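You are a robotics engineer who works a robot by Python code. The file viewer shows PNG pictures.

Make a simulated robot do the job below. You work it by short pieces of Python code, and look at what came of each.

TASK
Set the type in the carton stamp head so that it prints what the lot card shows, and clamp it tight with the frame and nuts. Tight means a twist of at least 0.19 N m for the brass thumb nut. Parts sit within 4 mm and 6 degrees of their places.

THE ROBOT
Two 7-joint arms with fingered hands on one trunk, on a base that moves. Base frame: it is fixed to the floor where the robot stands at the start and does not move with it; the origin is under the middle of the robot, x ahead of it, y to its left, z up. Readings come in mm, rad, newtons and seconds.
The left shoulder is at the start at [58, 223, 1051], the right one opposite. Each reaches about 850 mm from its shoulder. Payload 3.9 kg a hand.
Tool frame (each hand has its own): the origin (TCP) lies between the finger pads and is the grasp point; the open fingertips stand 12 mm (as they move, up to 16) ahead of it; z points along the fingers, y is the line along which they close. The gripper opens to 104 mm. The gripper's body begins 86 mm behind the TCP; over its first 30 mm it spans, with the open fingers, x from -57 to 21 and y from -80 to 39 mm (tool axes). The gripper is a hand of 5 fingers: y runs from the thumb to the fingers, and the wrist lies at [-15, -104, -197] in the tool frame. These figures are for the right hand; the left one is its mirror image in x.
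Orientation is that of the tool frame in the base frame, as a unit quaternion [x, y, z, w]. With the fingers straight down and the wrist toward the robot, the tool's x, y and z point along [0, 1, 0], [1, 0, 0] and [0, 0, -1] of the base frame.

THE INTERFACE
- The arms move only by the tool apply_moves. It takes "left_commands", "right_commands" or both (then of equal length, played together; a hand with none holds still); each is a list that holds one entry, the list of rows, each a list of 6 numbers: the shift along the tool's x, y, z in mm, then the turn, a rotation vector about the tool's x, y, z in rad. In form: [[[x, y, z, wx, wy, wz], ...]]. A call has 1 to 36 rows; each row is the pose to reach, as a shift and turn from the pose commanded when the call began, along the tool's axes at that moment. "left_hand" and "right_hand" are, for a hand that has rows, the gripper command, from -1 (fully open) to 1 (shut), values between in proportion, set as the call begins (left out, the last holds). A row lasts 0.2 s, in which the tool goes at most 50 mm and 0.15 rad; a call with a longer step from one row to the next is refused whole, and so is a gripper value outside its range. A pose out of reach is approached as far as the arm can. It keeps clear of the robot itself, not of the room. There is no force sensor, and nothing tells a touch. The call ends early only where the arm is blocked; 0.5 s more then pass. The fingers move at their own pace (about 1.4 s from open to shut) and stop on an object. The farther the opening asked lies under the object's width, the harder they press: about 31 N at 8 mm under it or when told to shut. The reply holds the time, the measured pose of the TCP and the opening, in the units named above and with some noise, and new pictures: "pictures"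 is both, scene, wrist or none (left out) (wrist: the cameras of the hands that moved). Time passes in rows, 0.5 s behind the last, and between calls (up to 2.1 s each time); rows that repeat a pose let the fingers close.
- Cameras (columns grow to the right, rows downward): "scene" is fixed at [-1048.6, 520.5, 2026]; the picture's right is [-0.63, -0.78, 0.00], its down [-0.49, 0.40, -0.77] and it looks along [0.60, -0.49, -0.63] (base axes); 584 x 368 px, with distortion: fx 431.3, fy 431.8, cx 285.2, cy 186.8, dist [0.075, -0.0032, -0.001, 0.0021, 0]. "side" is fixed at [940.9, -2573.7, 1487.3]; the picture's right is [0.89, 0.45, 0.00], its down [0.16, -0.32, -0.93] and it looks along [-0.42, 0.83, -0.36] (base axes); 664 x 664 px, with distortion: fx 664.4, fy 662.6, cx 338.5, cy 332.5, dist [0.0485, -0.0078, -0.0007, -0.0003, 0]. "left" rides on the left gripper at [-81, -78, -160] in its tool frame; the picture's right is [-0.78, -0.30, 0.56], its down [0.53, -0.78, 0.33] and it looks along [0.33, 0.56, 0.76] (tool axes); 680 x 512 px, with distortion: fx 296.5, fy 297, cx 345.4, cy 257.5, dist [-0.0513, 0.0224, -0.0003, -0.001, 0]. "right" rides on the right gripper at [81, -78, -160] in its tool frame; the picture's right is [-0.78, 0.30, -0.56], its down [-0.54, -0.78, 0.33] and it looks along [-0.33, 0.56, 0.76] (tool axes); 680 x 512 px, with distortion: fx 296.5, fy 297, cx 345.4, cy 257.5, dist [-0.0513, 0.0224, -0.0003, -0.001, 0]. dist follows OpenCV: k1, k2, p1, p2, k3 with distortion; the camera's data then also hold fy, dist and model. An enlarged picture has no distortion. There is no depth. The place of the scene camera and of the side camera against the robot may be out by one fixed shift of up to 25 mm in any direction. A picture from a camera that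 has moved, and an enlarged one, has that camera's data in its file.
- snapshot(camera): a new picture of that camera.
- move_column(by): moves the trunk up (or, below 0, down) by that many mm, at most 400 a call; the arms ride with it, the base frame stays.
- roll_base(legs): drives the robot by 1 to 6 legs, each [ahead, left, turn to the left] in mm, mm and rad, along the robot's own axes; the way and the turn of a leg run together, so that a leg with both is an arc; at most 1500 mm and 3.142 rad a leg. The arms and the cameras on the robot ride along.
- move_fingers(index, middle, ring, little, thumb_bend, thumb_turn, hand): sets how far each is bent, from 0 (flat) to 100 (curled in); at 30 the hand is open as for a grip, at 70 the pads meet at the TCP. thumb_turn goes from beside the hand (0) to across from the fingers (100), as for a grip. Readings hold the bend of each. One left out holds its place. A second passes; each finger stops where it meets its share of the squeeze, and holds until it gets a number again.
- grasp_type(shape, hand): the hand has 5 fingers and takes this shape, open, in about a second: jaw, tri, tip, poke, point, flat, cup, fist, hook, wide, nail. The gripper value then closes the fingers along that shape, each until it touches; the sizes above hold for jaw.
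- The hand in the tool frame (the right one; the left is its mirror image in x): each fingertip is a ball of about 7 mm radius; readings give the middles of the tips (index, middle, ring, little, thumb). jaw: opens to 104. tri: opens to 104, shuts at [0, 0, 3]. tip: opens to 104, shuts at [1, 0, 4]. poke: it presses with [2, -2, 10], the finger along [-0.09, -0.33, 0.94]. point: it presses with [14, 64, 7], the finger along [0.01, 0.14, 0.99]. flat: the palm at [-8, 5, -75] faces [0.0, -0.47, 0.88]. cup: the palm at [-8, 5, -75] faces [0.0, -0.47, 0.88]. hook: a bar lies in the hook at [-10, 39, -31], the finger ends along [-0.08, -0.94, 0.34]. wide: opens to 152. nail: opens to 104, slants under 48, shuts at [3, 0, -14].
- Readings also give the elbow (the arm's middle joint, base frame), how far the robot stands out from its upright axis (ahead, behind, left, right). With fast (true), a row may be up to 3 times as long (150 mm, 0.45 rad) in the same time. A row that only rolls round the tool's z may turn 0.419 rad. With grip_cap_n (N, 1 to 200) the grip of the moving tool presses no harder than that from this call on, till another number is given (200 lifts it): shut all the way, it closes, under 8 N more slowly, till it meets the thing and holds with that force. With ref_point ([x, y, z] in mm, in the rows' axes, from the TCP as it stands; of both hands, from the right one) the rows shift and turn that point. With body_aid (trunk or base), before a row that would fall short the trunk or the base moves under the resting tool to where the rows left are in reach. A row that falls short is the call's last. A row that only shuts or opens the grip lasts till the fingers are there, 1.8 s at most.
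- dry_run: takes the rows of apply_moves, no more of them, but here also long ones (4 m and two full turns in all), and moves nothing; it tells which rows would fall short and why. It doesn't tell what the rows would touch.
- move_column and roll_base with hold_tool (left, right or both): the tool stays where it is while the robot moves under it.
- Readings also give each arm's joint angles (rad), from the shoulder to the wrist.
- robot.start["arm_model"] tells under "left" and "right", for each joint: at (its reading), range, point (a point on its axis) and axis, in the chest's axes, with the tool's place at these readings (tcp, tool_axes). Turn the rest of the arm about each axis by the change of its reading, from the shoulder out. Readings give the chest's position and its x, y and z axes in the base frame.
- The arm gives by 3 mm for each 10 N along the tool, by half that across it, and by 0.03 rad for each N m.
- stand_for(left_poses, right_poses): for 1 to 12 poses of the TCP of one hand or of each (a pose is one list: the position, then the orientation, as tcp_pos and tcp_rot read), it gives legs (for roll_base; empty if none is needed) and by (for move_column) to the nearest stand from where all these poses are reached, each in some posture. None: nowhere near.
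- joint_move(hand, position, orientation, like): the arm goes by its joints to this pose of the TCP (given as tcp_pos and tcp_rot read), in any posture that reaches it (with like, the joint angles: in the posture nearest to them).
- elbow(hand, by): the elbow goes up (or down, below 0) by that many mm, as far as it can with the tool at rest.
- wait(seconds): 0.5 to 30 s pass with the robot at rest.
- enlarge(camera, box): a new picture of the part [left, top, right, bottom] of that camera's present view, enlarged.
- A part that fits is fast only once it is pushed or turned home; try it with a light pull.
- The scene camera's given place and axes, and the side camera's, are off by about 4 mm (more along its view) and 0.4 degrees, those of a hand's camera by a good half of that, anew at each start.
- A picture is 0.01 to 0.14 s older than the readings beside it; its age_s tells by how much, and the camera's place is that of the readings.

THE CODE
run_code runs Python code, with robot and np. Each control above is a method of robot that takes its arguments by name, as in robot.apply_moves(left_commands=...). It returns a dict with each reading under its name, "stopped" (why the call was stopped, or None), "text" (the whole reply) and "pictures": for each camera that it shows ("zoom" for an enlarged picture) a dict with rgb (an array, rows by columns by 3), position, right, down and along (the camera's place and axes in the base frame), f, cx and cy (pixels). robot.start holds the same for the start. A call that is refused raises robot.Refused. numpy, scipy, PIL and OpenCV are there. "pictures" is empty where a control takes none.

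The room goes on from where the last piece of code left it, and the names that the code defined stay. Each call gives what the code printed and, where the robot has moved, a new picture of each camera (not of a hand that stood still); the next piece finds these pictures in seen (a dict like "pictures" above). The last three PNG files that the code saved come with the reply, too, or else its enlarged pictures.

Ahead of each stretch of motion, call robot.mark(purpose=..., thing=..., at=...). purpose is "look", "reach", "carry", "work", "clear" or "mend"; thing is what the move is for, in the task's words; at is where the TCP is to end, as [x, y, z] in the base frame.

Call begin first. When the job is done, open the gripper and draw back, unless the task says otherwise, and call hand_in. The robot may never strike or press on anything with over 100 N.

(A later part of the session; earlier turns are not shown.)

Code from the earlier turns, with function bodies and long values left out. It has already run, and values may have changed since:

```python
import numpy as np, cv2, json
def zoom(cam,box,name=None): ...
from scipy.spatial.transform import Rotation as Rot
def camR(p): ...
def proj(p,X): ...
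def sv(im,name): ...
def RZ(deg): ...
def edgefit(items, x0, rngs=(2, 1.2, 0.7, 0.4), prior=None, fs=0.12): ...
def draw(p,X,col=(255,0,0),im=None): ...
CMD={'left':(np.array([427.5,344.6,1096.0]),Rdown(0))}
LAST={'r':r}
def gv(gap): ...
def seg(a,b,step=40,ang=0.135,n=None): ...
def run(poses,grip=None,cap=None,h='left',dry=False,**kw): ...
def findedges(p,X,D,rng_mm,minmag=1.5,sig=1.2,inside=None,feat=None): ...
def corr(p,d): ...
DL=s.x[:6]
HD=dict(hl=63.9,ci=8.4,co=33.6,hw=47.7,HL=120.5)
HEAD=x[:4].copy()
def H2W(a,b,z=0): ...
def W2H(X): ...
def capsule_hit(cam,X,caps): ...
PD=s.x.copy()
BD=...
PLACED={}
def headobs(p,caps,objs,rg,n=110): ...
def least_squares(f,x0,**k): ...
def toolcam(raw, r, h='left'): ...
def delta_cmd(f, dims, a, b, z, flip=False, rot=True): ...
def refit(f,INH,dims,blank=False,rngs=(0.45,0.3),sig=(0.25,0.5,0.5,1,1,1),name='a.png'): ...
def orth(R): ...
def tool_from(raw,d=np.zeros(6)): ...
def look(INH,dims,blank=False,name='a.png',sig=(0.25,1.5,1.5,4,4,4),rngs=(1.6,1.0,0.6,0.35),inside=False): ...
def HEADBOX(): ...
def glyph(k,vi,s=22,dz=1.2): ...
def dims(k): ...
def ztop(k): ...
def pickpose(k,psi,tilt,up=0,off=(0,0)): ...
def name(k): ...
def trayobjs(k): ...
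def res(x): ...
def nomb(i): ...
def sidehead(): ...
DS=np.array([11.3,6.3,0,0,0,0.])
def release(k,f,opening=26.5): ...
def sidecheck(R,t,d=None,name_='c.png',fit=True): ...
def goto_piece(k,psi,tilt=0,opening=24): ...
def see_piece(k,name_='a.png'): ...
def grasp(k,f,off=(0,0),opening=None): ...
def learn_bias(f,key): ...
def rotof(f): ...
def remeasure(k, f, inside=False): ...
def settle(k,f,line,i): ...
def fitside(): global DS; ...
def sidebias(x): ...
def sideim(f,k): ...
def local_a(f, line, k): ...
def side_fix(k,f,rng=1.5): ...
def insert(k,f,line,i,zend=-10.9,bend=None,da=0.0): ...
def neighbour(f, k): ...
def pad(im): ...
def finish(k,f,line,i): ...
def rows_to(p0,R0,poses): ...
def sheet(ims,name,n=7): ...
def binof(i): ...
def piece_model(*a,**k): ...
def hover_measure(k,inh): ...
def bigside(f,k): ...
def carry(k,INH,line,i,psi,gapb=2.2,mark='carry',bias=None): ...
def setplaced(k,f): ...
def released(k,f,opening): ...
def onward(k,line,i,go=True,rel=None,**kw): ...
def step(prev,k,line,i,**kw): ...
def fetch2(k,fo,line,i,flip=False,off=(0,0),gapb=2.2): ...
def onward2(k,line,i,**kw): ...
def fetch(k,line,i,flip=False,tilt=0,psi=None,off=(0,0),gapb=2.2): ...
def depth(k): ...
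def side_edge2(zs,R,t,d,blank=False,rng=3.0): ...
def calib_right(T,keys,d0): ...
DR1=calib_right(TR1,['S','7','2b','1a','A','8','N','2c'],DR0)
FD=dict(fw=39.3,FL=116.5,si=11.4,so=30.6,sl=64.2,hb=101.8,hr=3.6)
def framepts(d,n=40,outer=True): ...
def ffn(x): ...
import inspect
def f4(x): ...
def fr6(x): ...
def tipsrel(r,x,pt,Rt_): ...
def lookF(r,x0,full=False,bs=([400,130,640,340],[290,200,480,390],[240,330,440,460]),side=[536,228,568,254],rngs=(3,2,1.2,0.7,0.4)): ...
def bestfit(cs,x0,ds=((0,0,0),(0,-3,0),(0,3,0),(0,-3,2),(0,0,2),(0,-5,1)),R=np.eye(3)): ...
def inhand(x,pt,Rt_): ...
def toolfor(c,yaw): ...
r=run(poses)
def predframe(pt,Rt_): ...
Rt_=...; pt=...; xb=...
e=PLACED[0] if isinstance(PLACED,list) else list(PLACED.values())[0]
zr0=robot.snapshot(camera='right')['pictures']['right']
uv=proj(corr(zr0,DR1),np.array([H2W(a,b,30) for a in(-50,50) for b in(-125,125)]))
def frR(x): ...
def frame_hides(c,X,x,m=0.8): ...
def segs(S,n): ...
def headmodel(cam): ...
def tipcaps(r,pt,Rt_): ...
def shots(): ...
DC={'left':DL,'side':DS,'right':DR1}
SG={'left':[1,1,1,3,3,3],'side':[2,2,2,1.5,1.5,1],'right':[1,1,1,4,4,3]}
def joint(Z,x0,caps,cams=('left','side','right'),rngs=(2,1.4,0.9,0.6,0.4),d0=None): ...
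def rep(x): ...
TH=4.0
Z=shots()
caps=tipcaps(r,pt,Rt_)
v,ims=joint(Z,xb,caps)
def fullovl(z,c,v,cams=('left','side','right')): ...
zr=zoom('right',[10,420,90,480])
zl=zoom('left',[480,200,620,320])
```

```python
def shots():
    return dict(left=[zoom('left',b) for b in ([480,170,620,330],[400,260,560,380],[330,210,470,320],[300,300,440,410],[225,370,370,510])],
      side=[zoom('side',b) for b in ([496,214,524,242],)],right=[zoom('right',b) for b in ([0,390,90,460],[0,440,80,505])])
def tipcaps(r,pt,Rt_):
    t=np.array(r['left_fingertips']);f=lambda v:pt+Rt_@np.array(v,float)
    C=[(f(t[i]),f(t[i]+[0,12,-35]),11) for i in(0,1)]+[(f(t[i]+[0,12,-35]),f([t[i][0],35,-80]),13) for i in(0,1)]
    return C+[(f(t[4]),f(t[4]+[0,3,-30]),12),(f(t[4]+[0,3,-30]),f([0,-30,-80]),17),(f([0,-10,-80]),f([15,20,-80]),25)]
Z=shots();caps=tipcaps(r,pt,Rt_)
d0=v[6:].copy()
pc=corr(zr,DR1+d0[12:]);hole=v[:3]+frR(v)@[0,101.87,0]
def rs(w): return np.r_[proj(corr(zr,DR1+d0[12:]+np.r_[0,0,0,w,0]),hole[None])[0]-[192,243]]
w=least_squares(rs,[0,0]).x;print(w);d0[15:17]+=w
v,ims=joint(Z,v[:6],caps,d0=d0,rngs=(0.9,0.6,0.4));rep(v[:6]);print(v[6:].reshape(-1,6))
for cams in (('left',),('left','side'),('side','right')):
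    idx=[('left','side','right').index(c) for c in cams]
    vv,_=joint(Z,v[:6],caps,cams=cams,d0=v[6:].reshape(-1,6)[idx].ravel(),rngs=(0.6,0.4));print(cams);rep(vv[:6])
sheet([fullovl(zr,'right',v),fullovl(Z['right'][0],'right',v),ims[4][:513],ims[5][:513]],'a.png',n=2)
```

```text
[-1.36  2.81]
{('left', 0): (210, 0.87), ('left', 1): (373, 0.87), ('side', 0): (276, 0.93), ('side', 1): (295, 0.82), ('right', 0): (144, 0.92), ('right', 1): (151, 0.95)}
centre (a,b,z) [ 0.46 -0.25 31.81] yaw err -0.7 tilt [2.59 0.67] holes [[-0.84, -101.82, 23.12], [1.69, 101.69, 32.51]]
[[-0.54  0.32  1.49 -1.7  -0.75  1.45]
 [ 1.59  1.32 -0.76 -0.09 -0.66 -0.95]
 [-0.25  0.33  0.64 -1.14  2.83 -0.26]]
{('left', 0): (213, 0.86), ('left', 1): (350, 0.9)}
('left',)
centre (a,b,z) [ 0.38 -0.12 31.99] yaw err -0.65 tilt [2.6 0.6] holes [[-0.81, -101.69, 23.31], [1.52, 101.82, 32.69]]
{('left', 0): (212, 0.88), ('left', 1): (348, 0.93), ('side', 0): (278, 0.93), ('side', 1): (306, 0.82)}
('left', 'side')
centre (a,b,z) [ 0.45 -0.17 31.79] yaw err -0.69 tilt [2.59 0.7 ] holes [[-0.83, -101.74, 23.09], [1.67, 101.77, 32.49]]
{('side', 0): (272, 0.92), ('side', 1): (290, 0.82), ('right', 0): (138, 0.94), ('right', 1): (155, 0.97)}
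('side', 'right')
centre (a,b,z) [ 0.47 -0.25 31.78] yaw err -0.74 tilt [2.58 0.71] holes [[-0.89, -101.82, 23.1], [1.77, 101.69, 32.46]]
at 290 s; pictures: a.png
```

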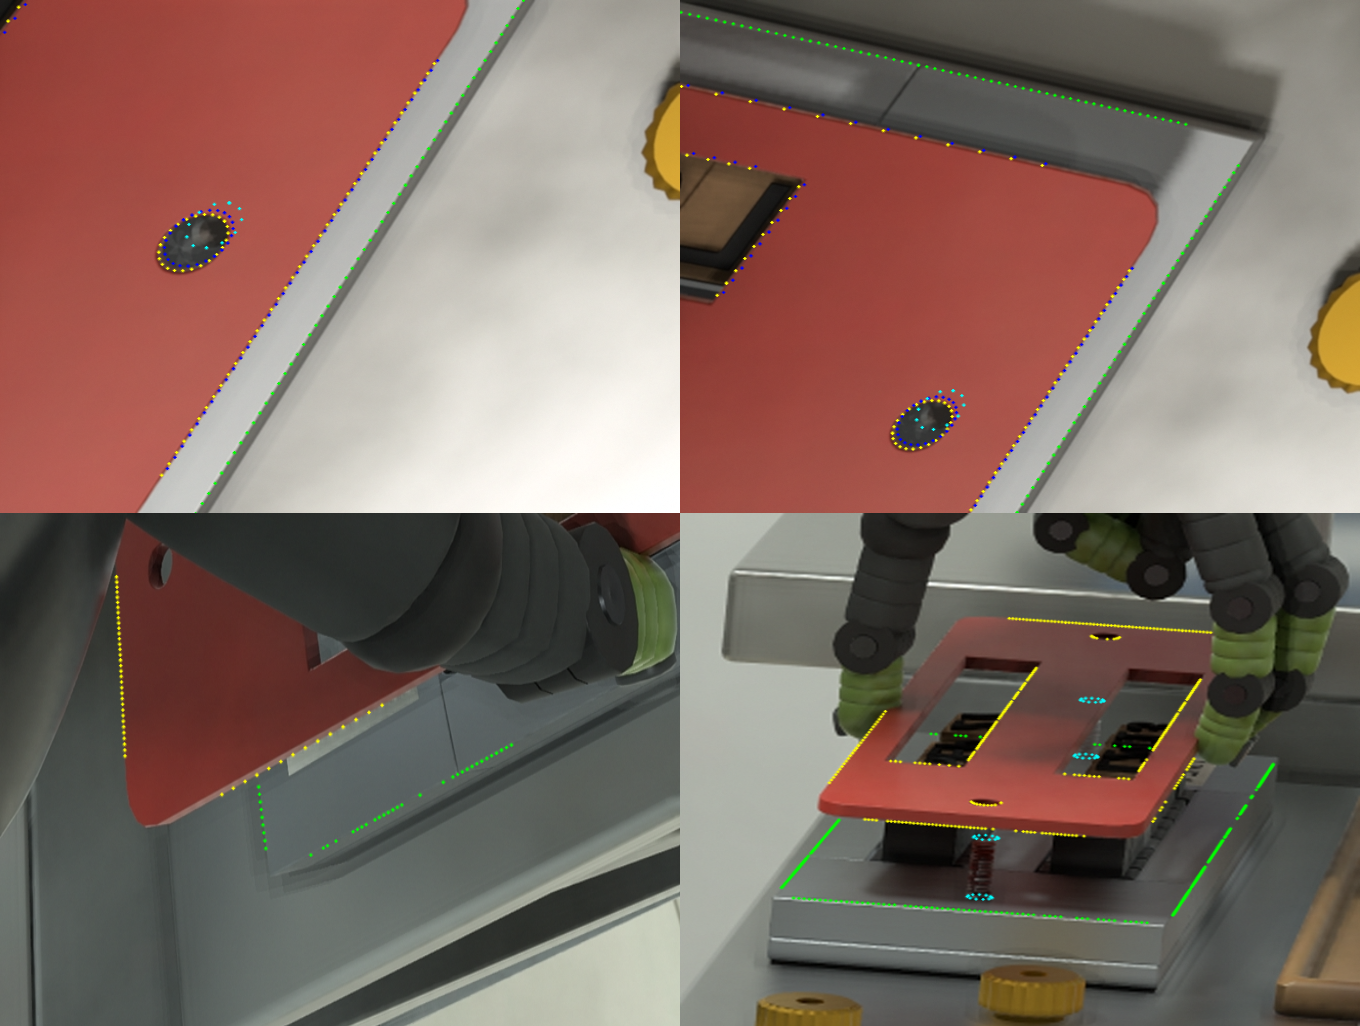

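```python
print({k:round(float(W2H(np.array([v_[0],v_[1],0.]))[0]),2) for k,v_ in PLACED.items()})
def moveframe(x,ctop,n=2,ab=(0,0)):
    p0,R0=CMD['left'];dR=RZ(180+HEAD[3])@frR(x).T
    c=np.array(H2W(ab[0],ab[1],ctop));tool=p0+np.array([-1.0,-1.5,1.5])   # true tool point, near enough for small turns
    p1=p0+(c+dR@(tool-x[:3]))-tool
    return seg((p0,R0),(p1,dR@R0),n=n),np.r_[c,180+HEAD[3],0,0]
def measure(x0,dprev):
    global Z,pt,Rt_,ims
    Z=shots();pt,Rt_=tool_from(Z['left'][0]);caps=tipcaps(LAST['r'],pt,Rt_)
    # first the frame in the hand camera's own (uncorrected) view, to start the joint fit near its place
    xl,q=edgefit([(corr(z,DL),fr6) for z in Z['left']],predframe(pt,Rt_),rngs=(3,2,1.2,0.7,0.4));print('in hand',inhand(xl,pt,Rt_),q)
    d0=dprev.copy()
    # view shift of the hand camera so that this frame lands at the expected place
    c=corr(Z['left'][0],DL);d0[:3]=camR(c).T@(x0[:3]-xl[:3]);d0[3:6]=0
    x1=np.r_[x0[:3],xl[3:]]
    v,ims=joint(Z,x1,caps,d0=d0,rngs=(1.4,0.9,0.6,0.4));rep(v[:6]);print(v[6:].reshape(-1,6))
    return v,xl
xl=xb;tin,rin=inhand(xl,pt,Rt_);Rin=Rot.from_rotvec(np.radians(rin)).as_matrix()
ps,x0=moveframe(v[:6],26.5,n=3)
r=run(ps)
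v,xl=measure(x0,v[6:])
sheet([ims[0],ims[2],ims[5],ims[6]],'a.png',n=2)
```

```text
{'L2': 21.22, 'O': 21.31, 'T': 21.01, 'b2': 21.05, 'L1': 20.89, '2a': 21.05, '4': 21.05, '1b': 21.05, '3': 21.05, '2c': -20.69, '1a': -21.05, 'b3': -21.05, 'S': -20.78, 'E': -21.05, 'P': -21.05, 'b1': -20.65, '2b': -21.38, '7': -21.05}
t 291.1 tcp [364.8 202.  908.3] err [-0.43 -1.19  3.11] deg [-0.11  0.22 -0.09] gap 80.4 elb [187.9, 488.5, 1196.4]  
in hand (array([-0.04, -5.07, -0.  ]), array([ 1.49,  0.77, -0.88])) {'n': 338, 'med': 0.044, 'inl': 0.91}
{('left', 0): (177, 0.94), ('left', 1): (366, 0.9), ('side', 0): (281, 0.74), ('side', 1): (309, 0.92), ('right', 0): (147, 1.0), ('right', 1): (156, 0.93)}
centre (a,b,z) [ 0.02 -0.19 25.72] yaw err 1.0 tilt [ 0.29 -0.57] holes [[1.84, -102.03, 21.33], [-1.73, 101.68, 22.11]]
[[ 0.07 -0.08  0.99 -0.9  -1.43  0.17]
 [ 1.52  1.74 -0.7   0.08 -0.62 -0.96]
 [ 0.11  0.05  0.31 -1.29  2.8  -0.35]]
at 291 s; pictures: scene, left, side, a.png
```

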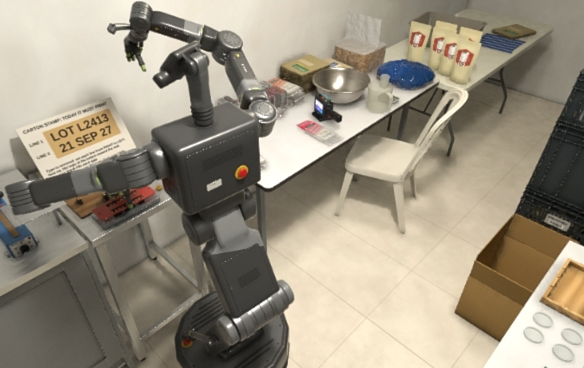

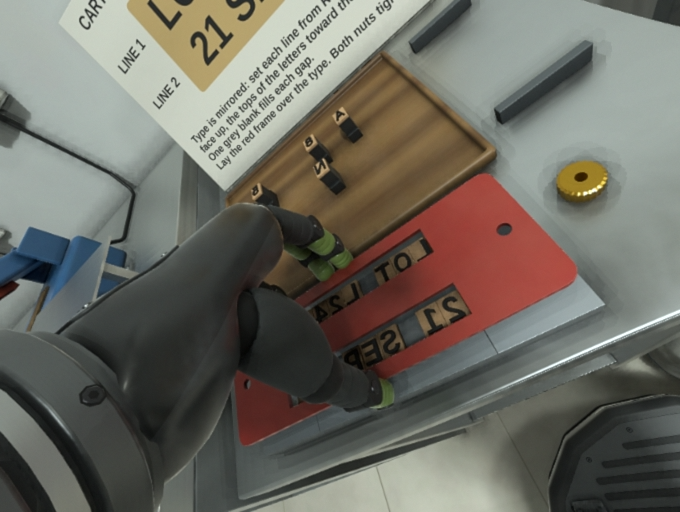

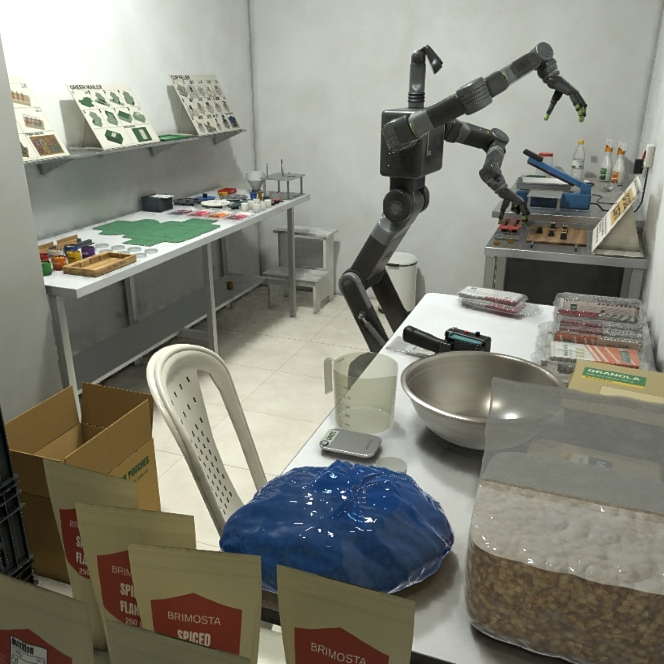

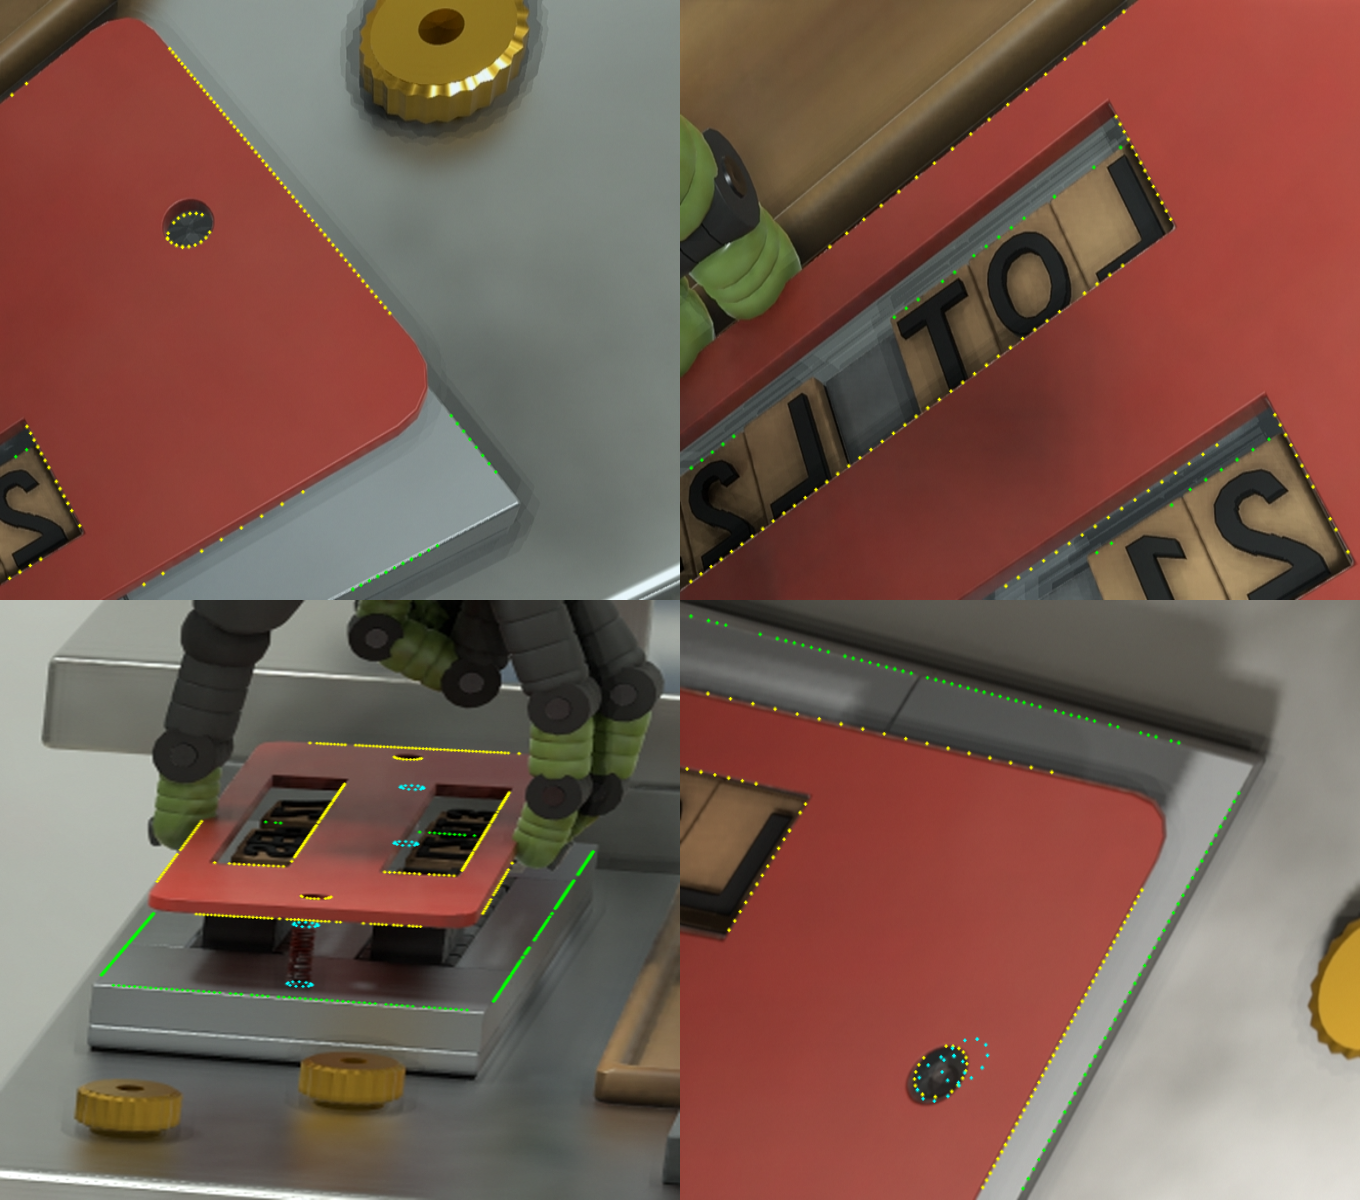

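```python
tin,rin=inhand(xl,pt,Rt_);Rin=Rot.from_rotvec(np.radians(rin)).as_matrix()
v,xl=measure(v[:6],v[6:])
print(LAST['r']['left_fingertips'],LAST['r']['left_bend'])
```

```text
in hand (array([-0.03, -5.07, -0.01]), array([ 1.5 ,  0.77, -0.88])) {'n': 346, 'med': 0.046, 'inl': 0.91}
{('left', 0): (179, 0.96), ('left', 1): (363, 0.89), ('side', 0): (290, 0.71), ('side', 1): (301, 0.91), ('right', 0): (153, 1.0), ('right', 1): (157, 0.92)}
centre (a,b,z) [ 0.01 -0.19 25.7 ] yaw err 1.0 tilt [ 0.28 -0.58] holes [[1.84, -102.03, 21.32], [-1.73, 101.68, 22.08]]
[[ 0.08 -0.05  1.   -0.8  -1.44  0.04]
 [ 1.62  1.57 -0.72  0.02 -0.66 -0.93]
 [ 0.13  0.04  0.33 -1.22  2.71 -0.42]]
[[-8.1, 40.5, 5.3], [9.3, 41.5, 3.5], [24.3, -4.0, -65.4], [37.3, -5.5, -69.9], [-0.9, -48.5, 4.7]] [44.0, 44.0, 100.0, 100.0, 36.0, 98.0]
at 291 s; pictures: 1012_zoom.png, 1013_zoom.png, 1014_zoom.png
```

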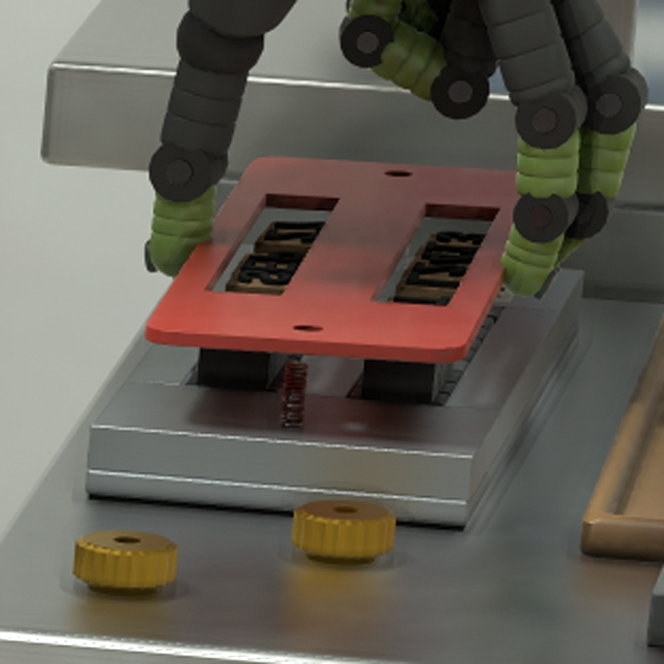

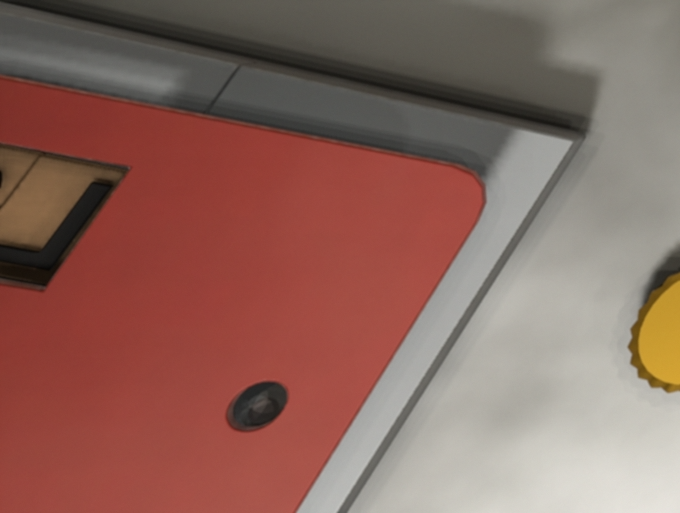

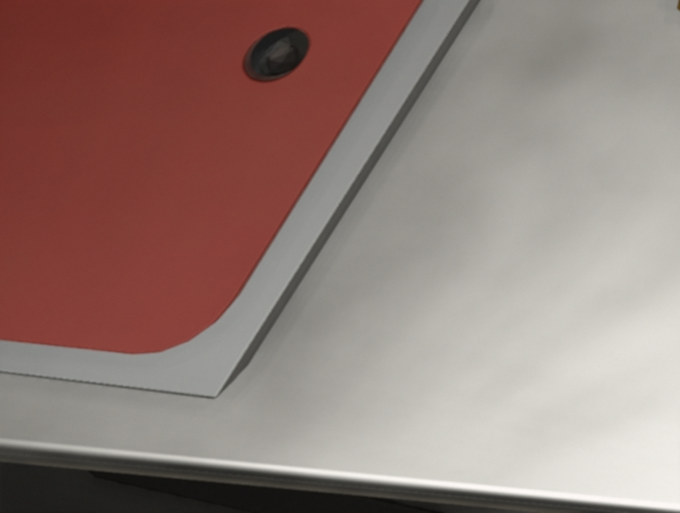

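```python
ps,x0=moveframe(v[:6],24.0,n=3)
r=run(ps)
v,xl=measure(x0,v[6:])
sheet([ims[0],ims[2],ims[5],ims[6]],'a.png',n=2)
```

```text
t 292.0 tcp [363.8 203.1 907.1] err [-1.4  -0.2   3.66] deg [-0.48 -0.07  0.09] gap 80.4 elb [184.8, 489.1, 1197.1]  
in hand (array([-0.04, -5.04,  0.03]), array([ 1.38,  0.64, -0.87])) {'n': 344, 'med': 0.037, 'inl': 0.94}
{('left', 0): (167, 0.87), ('left', 1): (380, 0.85), ('side', 0): (272, 0.67), ('side', 1): (274, 0.81), ('right', 0): (142, 1.0), ('right', 1): (144, 0.89)}
centre (a,b,z) [ 0.09  0.35 24.24] yaw err 0.07 tilt [-0.2  -0.47] holes [[0.24, -101.54, 20.69], [-0.01, 102.2, 19.8]]
[[ 0.83 -0.37  1.46  1.18 -4.46  1.87]
 [-0.08  0.98 -0.26  0.08 -0.13 -0.02]
 [ 0.33 -0.05  0.37 -0.99  2.35 -0.76]]
at 292 s; pictures: scene, side, a.png
```

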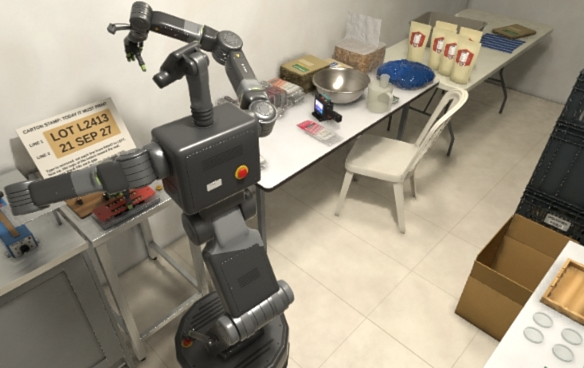

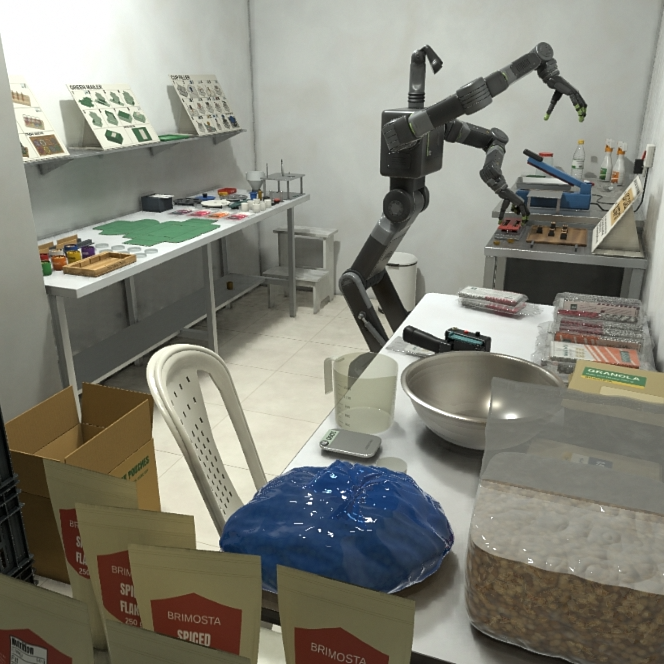

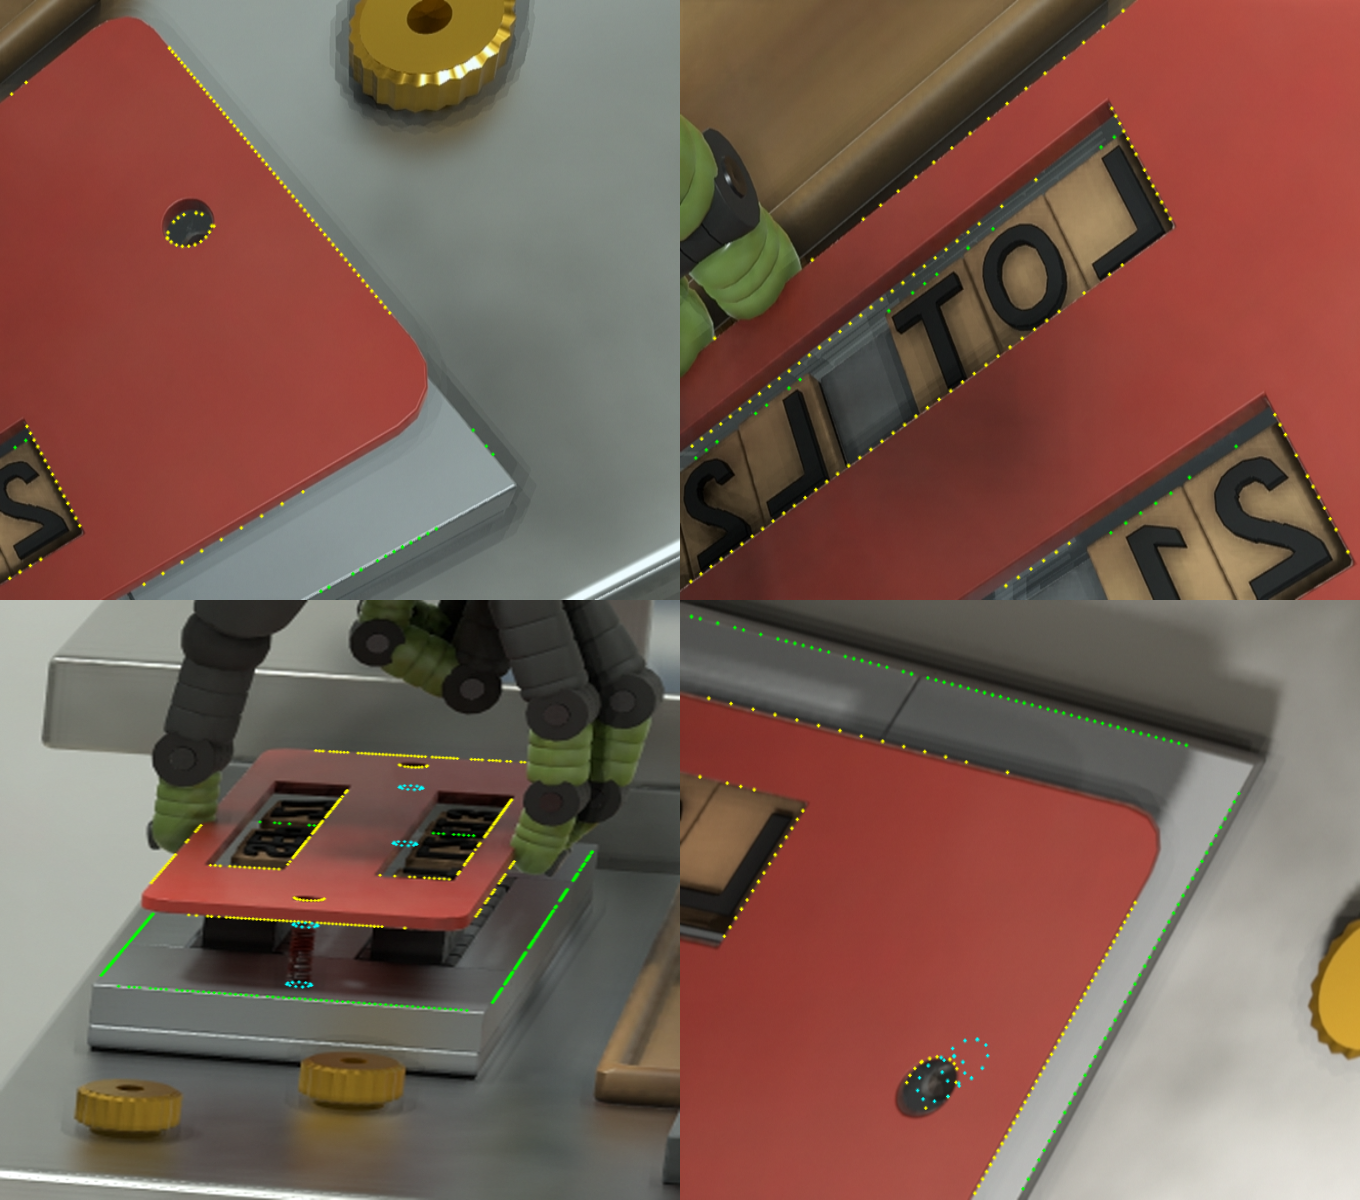

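```python
tin,rin=inhand(xl,pt,Rt_);Rin=Rot.from_rotvec(np.radians(rin)).as_matrix()
p0,R0=CMD['left'];c=np.array(H2W(0,0,0))-np.array(H2W(0.09,0.33,0))
r=run([(p0+c+[0,0,-1],R0),(p0+c+[0,0,-3],R0),(p0+c+[0,0,-5],R0),(p0+c+[0,0,-7],R0)])
x0=v[:6]+np.r_[c+[0,0,-7],0,0,0]
v,xl=measure(x0,v[6:])
sheet([ims[0],ims[2],ims[5],ims[6]],'a.png',n=2)
```

```text
t 293.1 tcp [365.4 202.  898.3] err [ 0.25 -0.97  1.86] deg [-0.4   0.01  0.01] gap 79.6 elb [187.5, 490.3, 1196.3]  
in hand (array([ 0.3 , -5.13, -0.23]), array([ 1.84,  0.97, -0.39])) {'n': 331, 'med': 0.061, 'inl': 0.81}
{('left', 0): (208, 0.82), ('left', 1): (313, 0.93), ('side', 0): (184, 0.8), ('side', 1): (283, 0.8), ('right', 0): (150, 0.99), ('right', 1): (136, 0.92)}
centre (a,b,z) [-0.09  0.42 17.1 ] yaw err -0.39 tilt [0.15 0.29] holes [[-0.8, -101.44, 12.79], [0.58, 102.3, 13.41]]
[[ 0.76  0.01  0.68 -1.38 -2.26  2.33]
 [ 1.29 -1.3   0.76 -0.93 -0.52 -0.65]
 [ 0.22  0.03  0.33 -1.63  2.89 -0.09]]
at 293 s; pictures: scene, left, side, a.png
```

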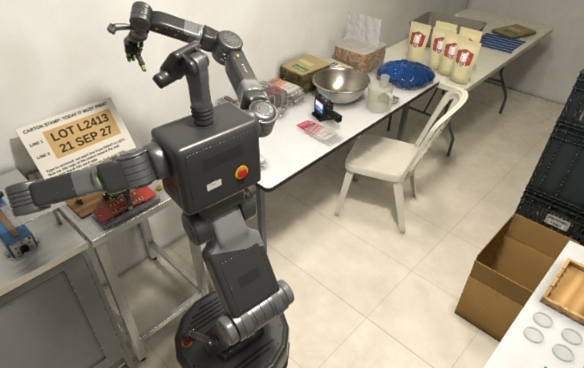

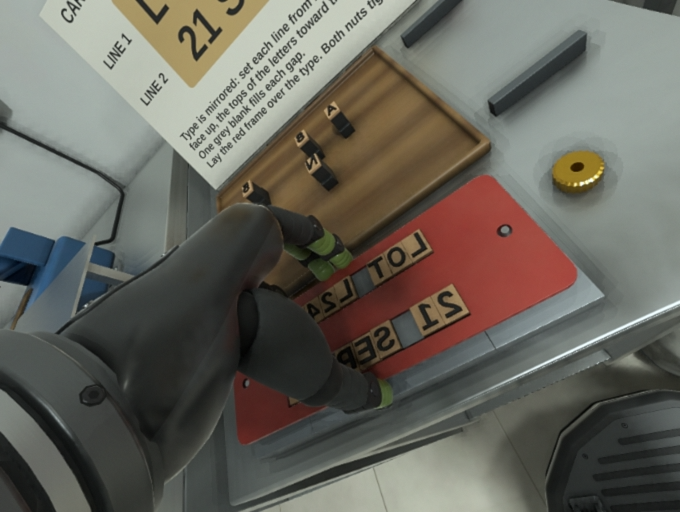

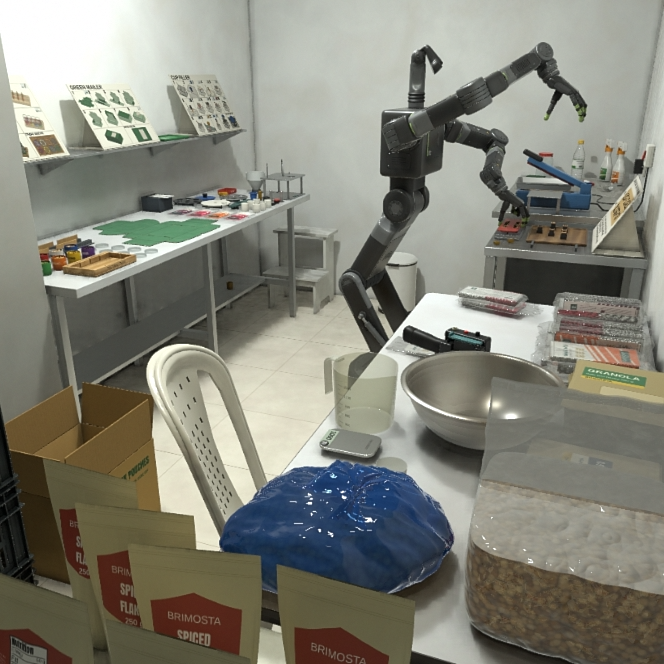

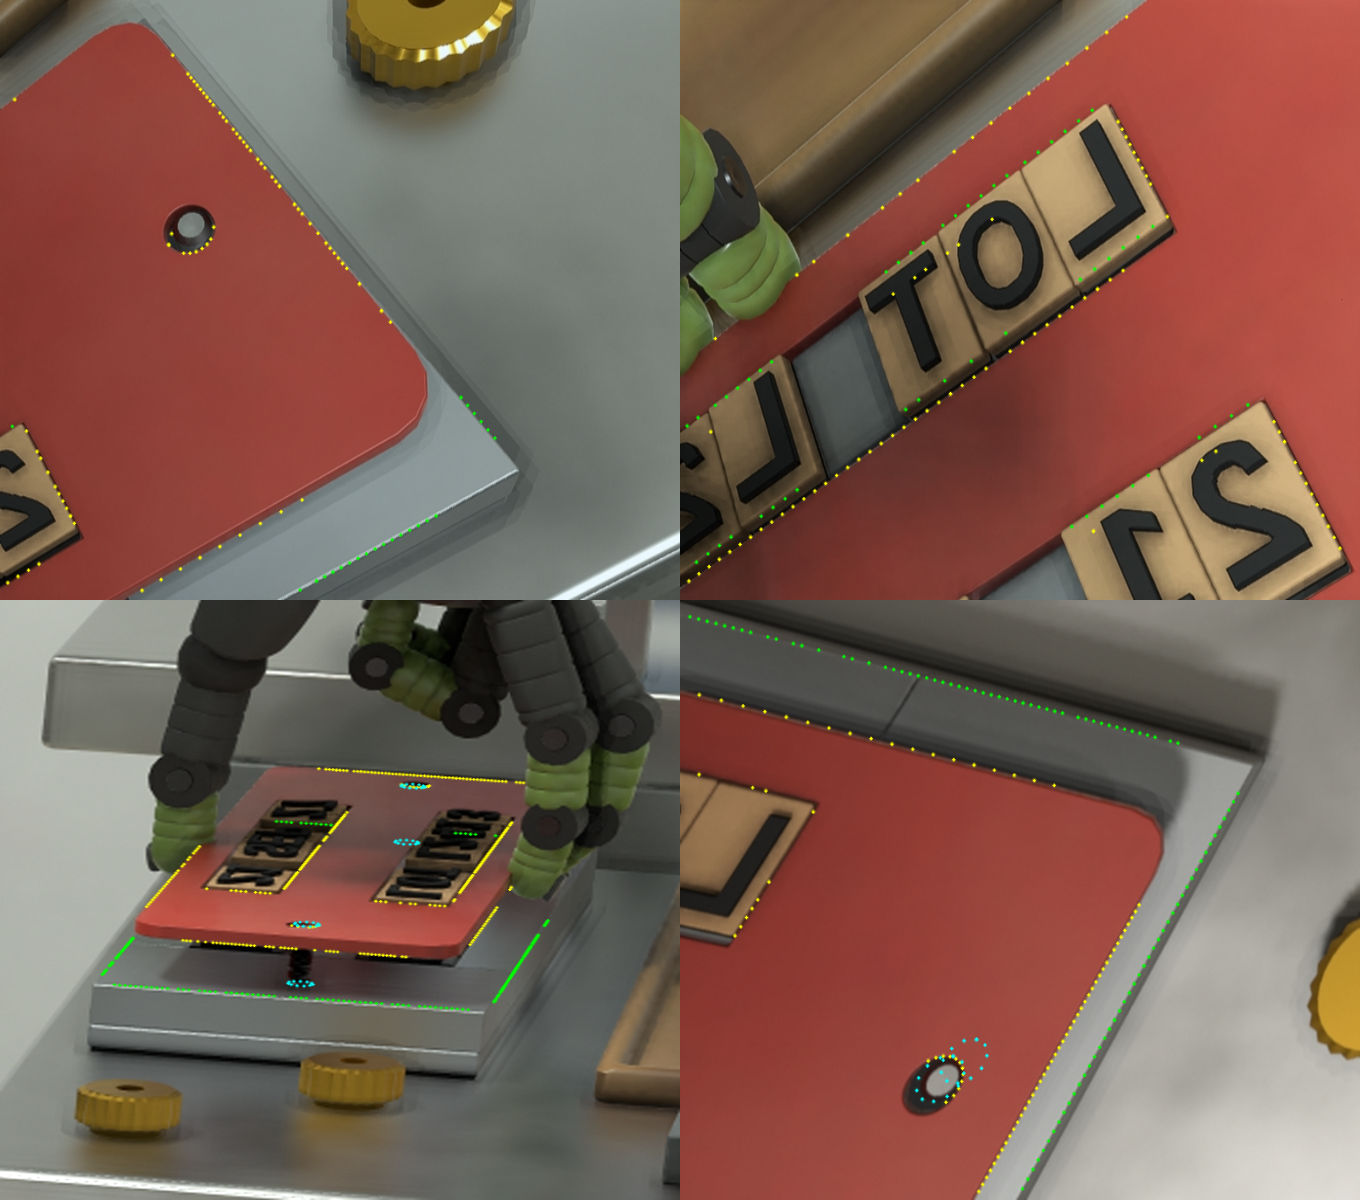

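```python
tin,rin=inhand(xl,pt,Rt_);Rin=Rot.from_rotvec(np.radians(rin)).as_matrix()
p0,R0=CMD['left'];c=np.array(H2W(0,0,0))-np.array(H2W(-0.05,0.25,0))
R1=RZ(0.2)@R0
r=run([(p0+c+[0,0,-2.5],R1),(p0+c+[0,0,-5.5],R1),(p0+c+[0,0,-8],R1),(p0+c+[0,0,-9.5],R1)])
x0=v[:6]+np.r_[c+[0,0,-9.5],0,0,0]
v,xl=measure(x0,v[6:])
sheet([ims[0],ims[3],cv2.resize(Z['side'][0]['rgb'],(680,600)),ims[6]],'a.png',n=2)
```

```text
t 294.3 tcp [365.7 201.2 891.8] err [ 0.48 -1.52  4.86] deg [-0.4   0.01 -0.19] gap 79.0 elb [183.6, 486.1, 1191.0]  
in hand (array([ 1.08, -5.97, -1.67]), array([ 3.05, -0.84,  0.08])) {'n': 235, 'med': 0.093, 'inl': 0.77}
{('left', 0): (242, 0.47), ('left', 1): (285, 0.92), ('side', 0): (145, 0.82), ('side', 1): (220, 0.7), ('right', 0): (159, 1.0), ('right', 1): (141, 0.9)}
centre (a,b,z) [ 0.29 -0.62  9.3 ] yaw err -0.64 tilt [-1.14  0.57] holes [[-0.89, -102.54, 7.23], [1.38, 101.15, 3.36]]
[[-1.53  0.28  1.32  4.62  5.62  4.97]
 [-0.04  1.1  -1.43  0.31 -0.06  0.14]
 [ 0.92 -0.45 -0.49 -1.78  3.28  0.51]]
at 294 s; pictures: scene, left, side, a.png
```

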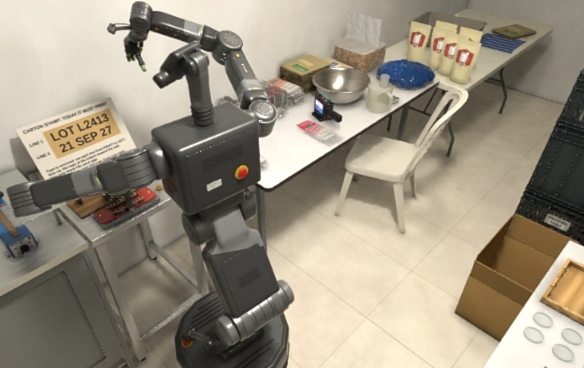

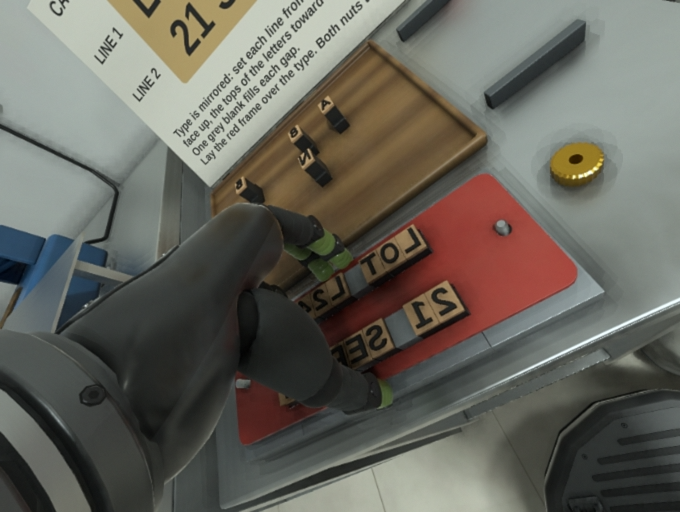

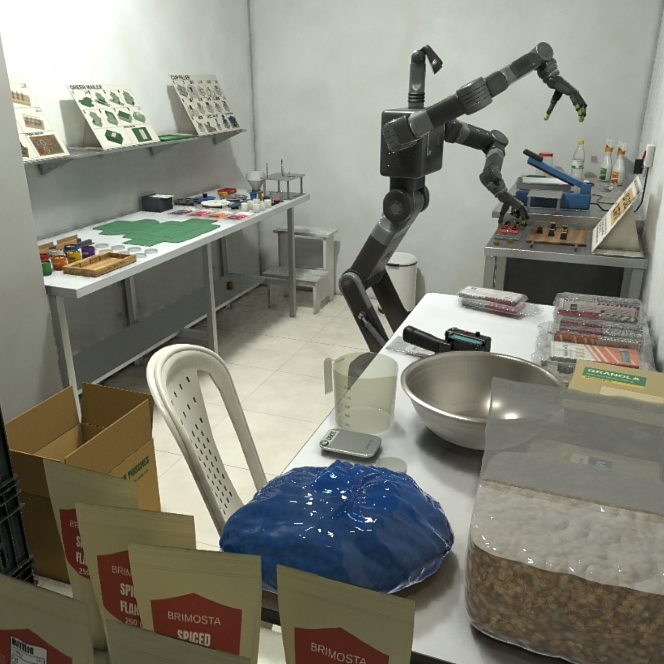

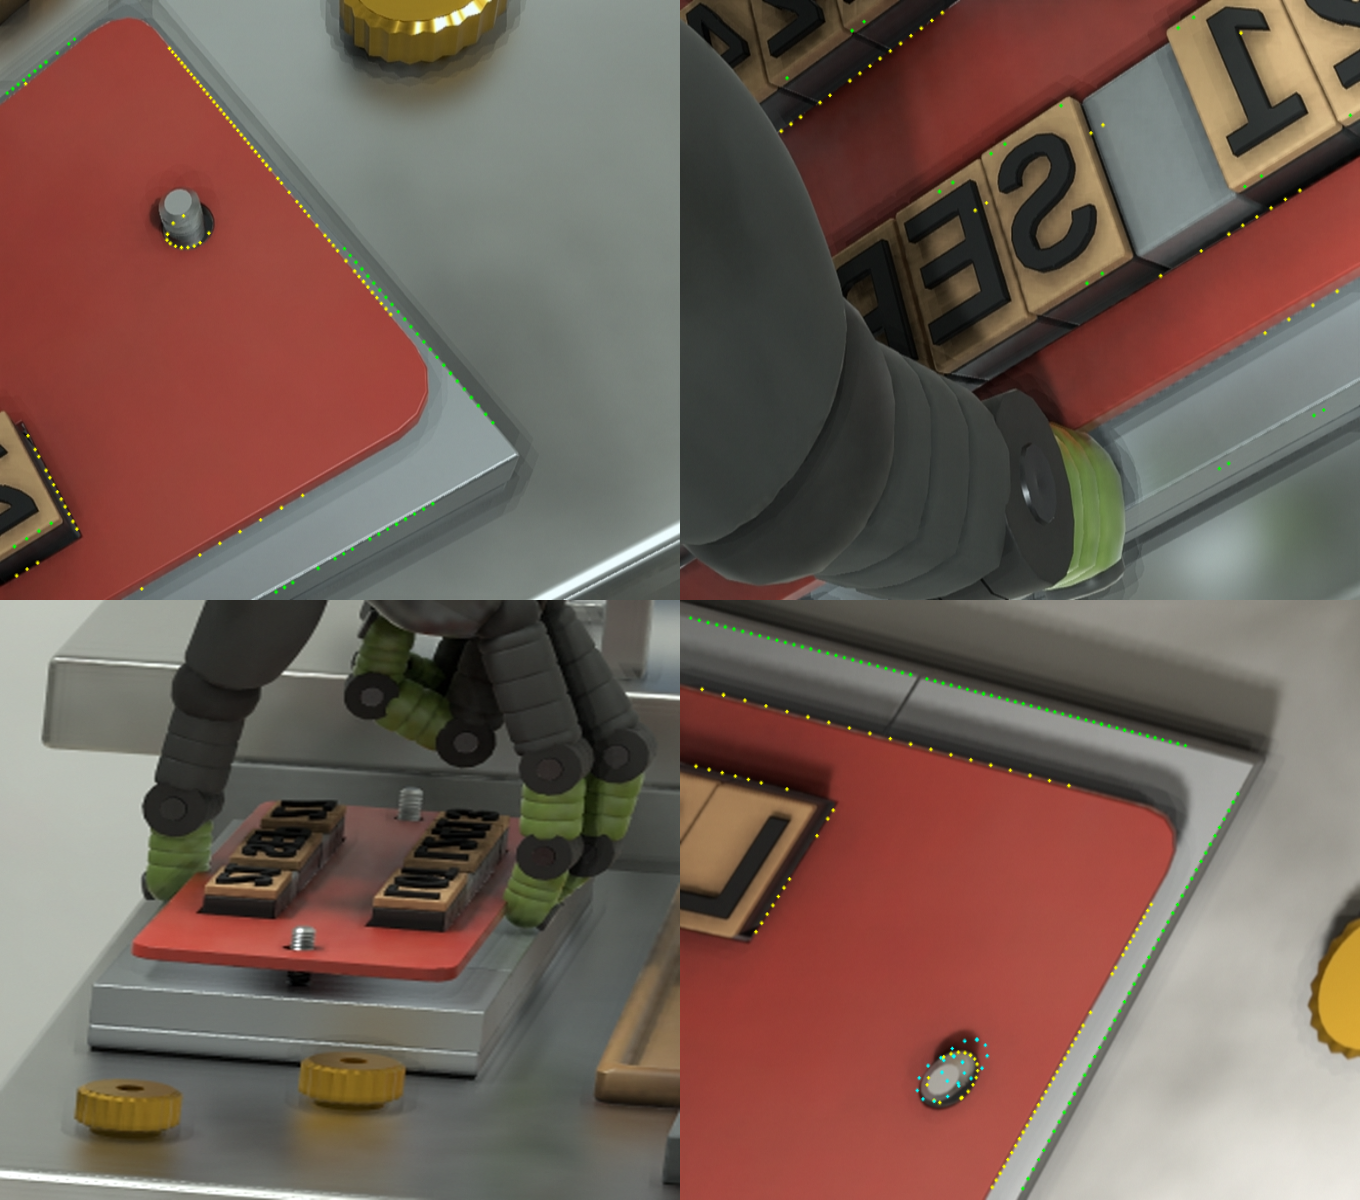

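```python
p0,R0=CMD['left']
robot.mark(purpose='clear',thing='red frame',at=[365,201,925])
r=run([(p0+[0,0,1.5],R0),(p0+[0,0,2.5],R0),(p0+[0,0,3],R0),(p0+[0,0,8],R0),(p0+[0,0,22],R0),(p0+[0,0,36],R0)],grip=gv(98))
zs1=zoom('side',[496,214,524,242]);zl=zoom('left',[380,170,620,380]);zl2=zoom('left',[220,300,420,500]);zr=zoom('right',[0,390,130,500])
sheet([cv2.resize(z['rgb'],(680,600)) for z in (zs1,zl,zl2,zr)],'a.png',n=2)
```

```text
t 295.9 tcp [364.4 201.  926.8] err [-0.82 -1.72  3.86] deg [-0.32 -0.07 -0.27] gap 96.5 elb [188.7, 492.5, 1207.2]
at 296 s; pictures: scene, left, side, a.png
```

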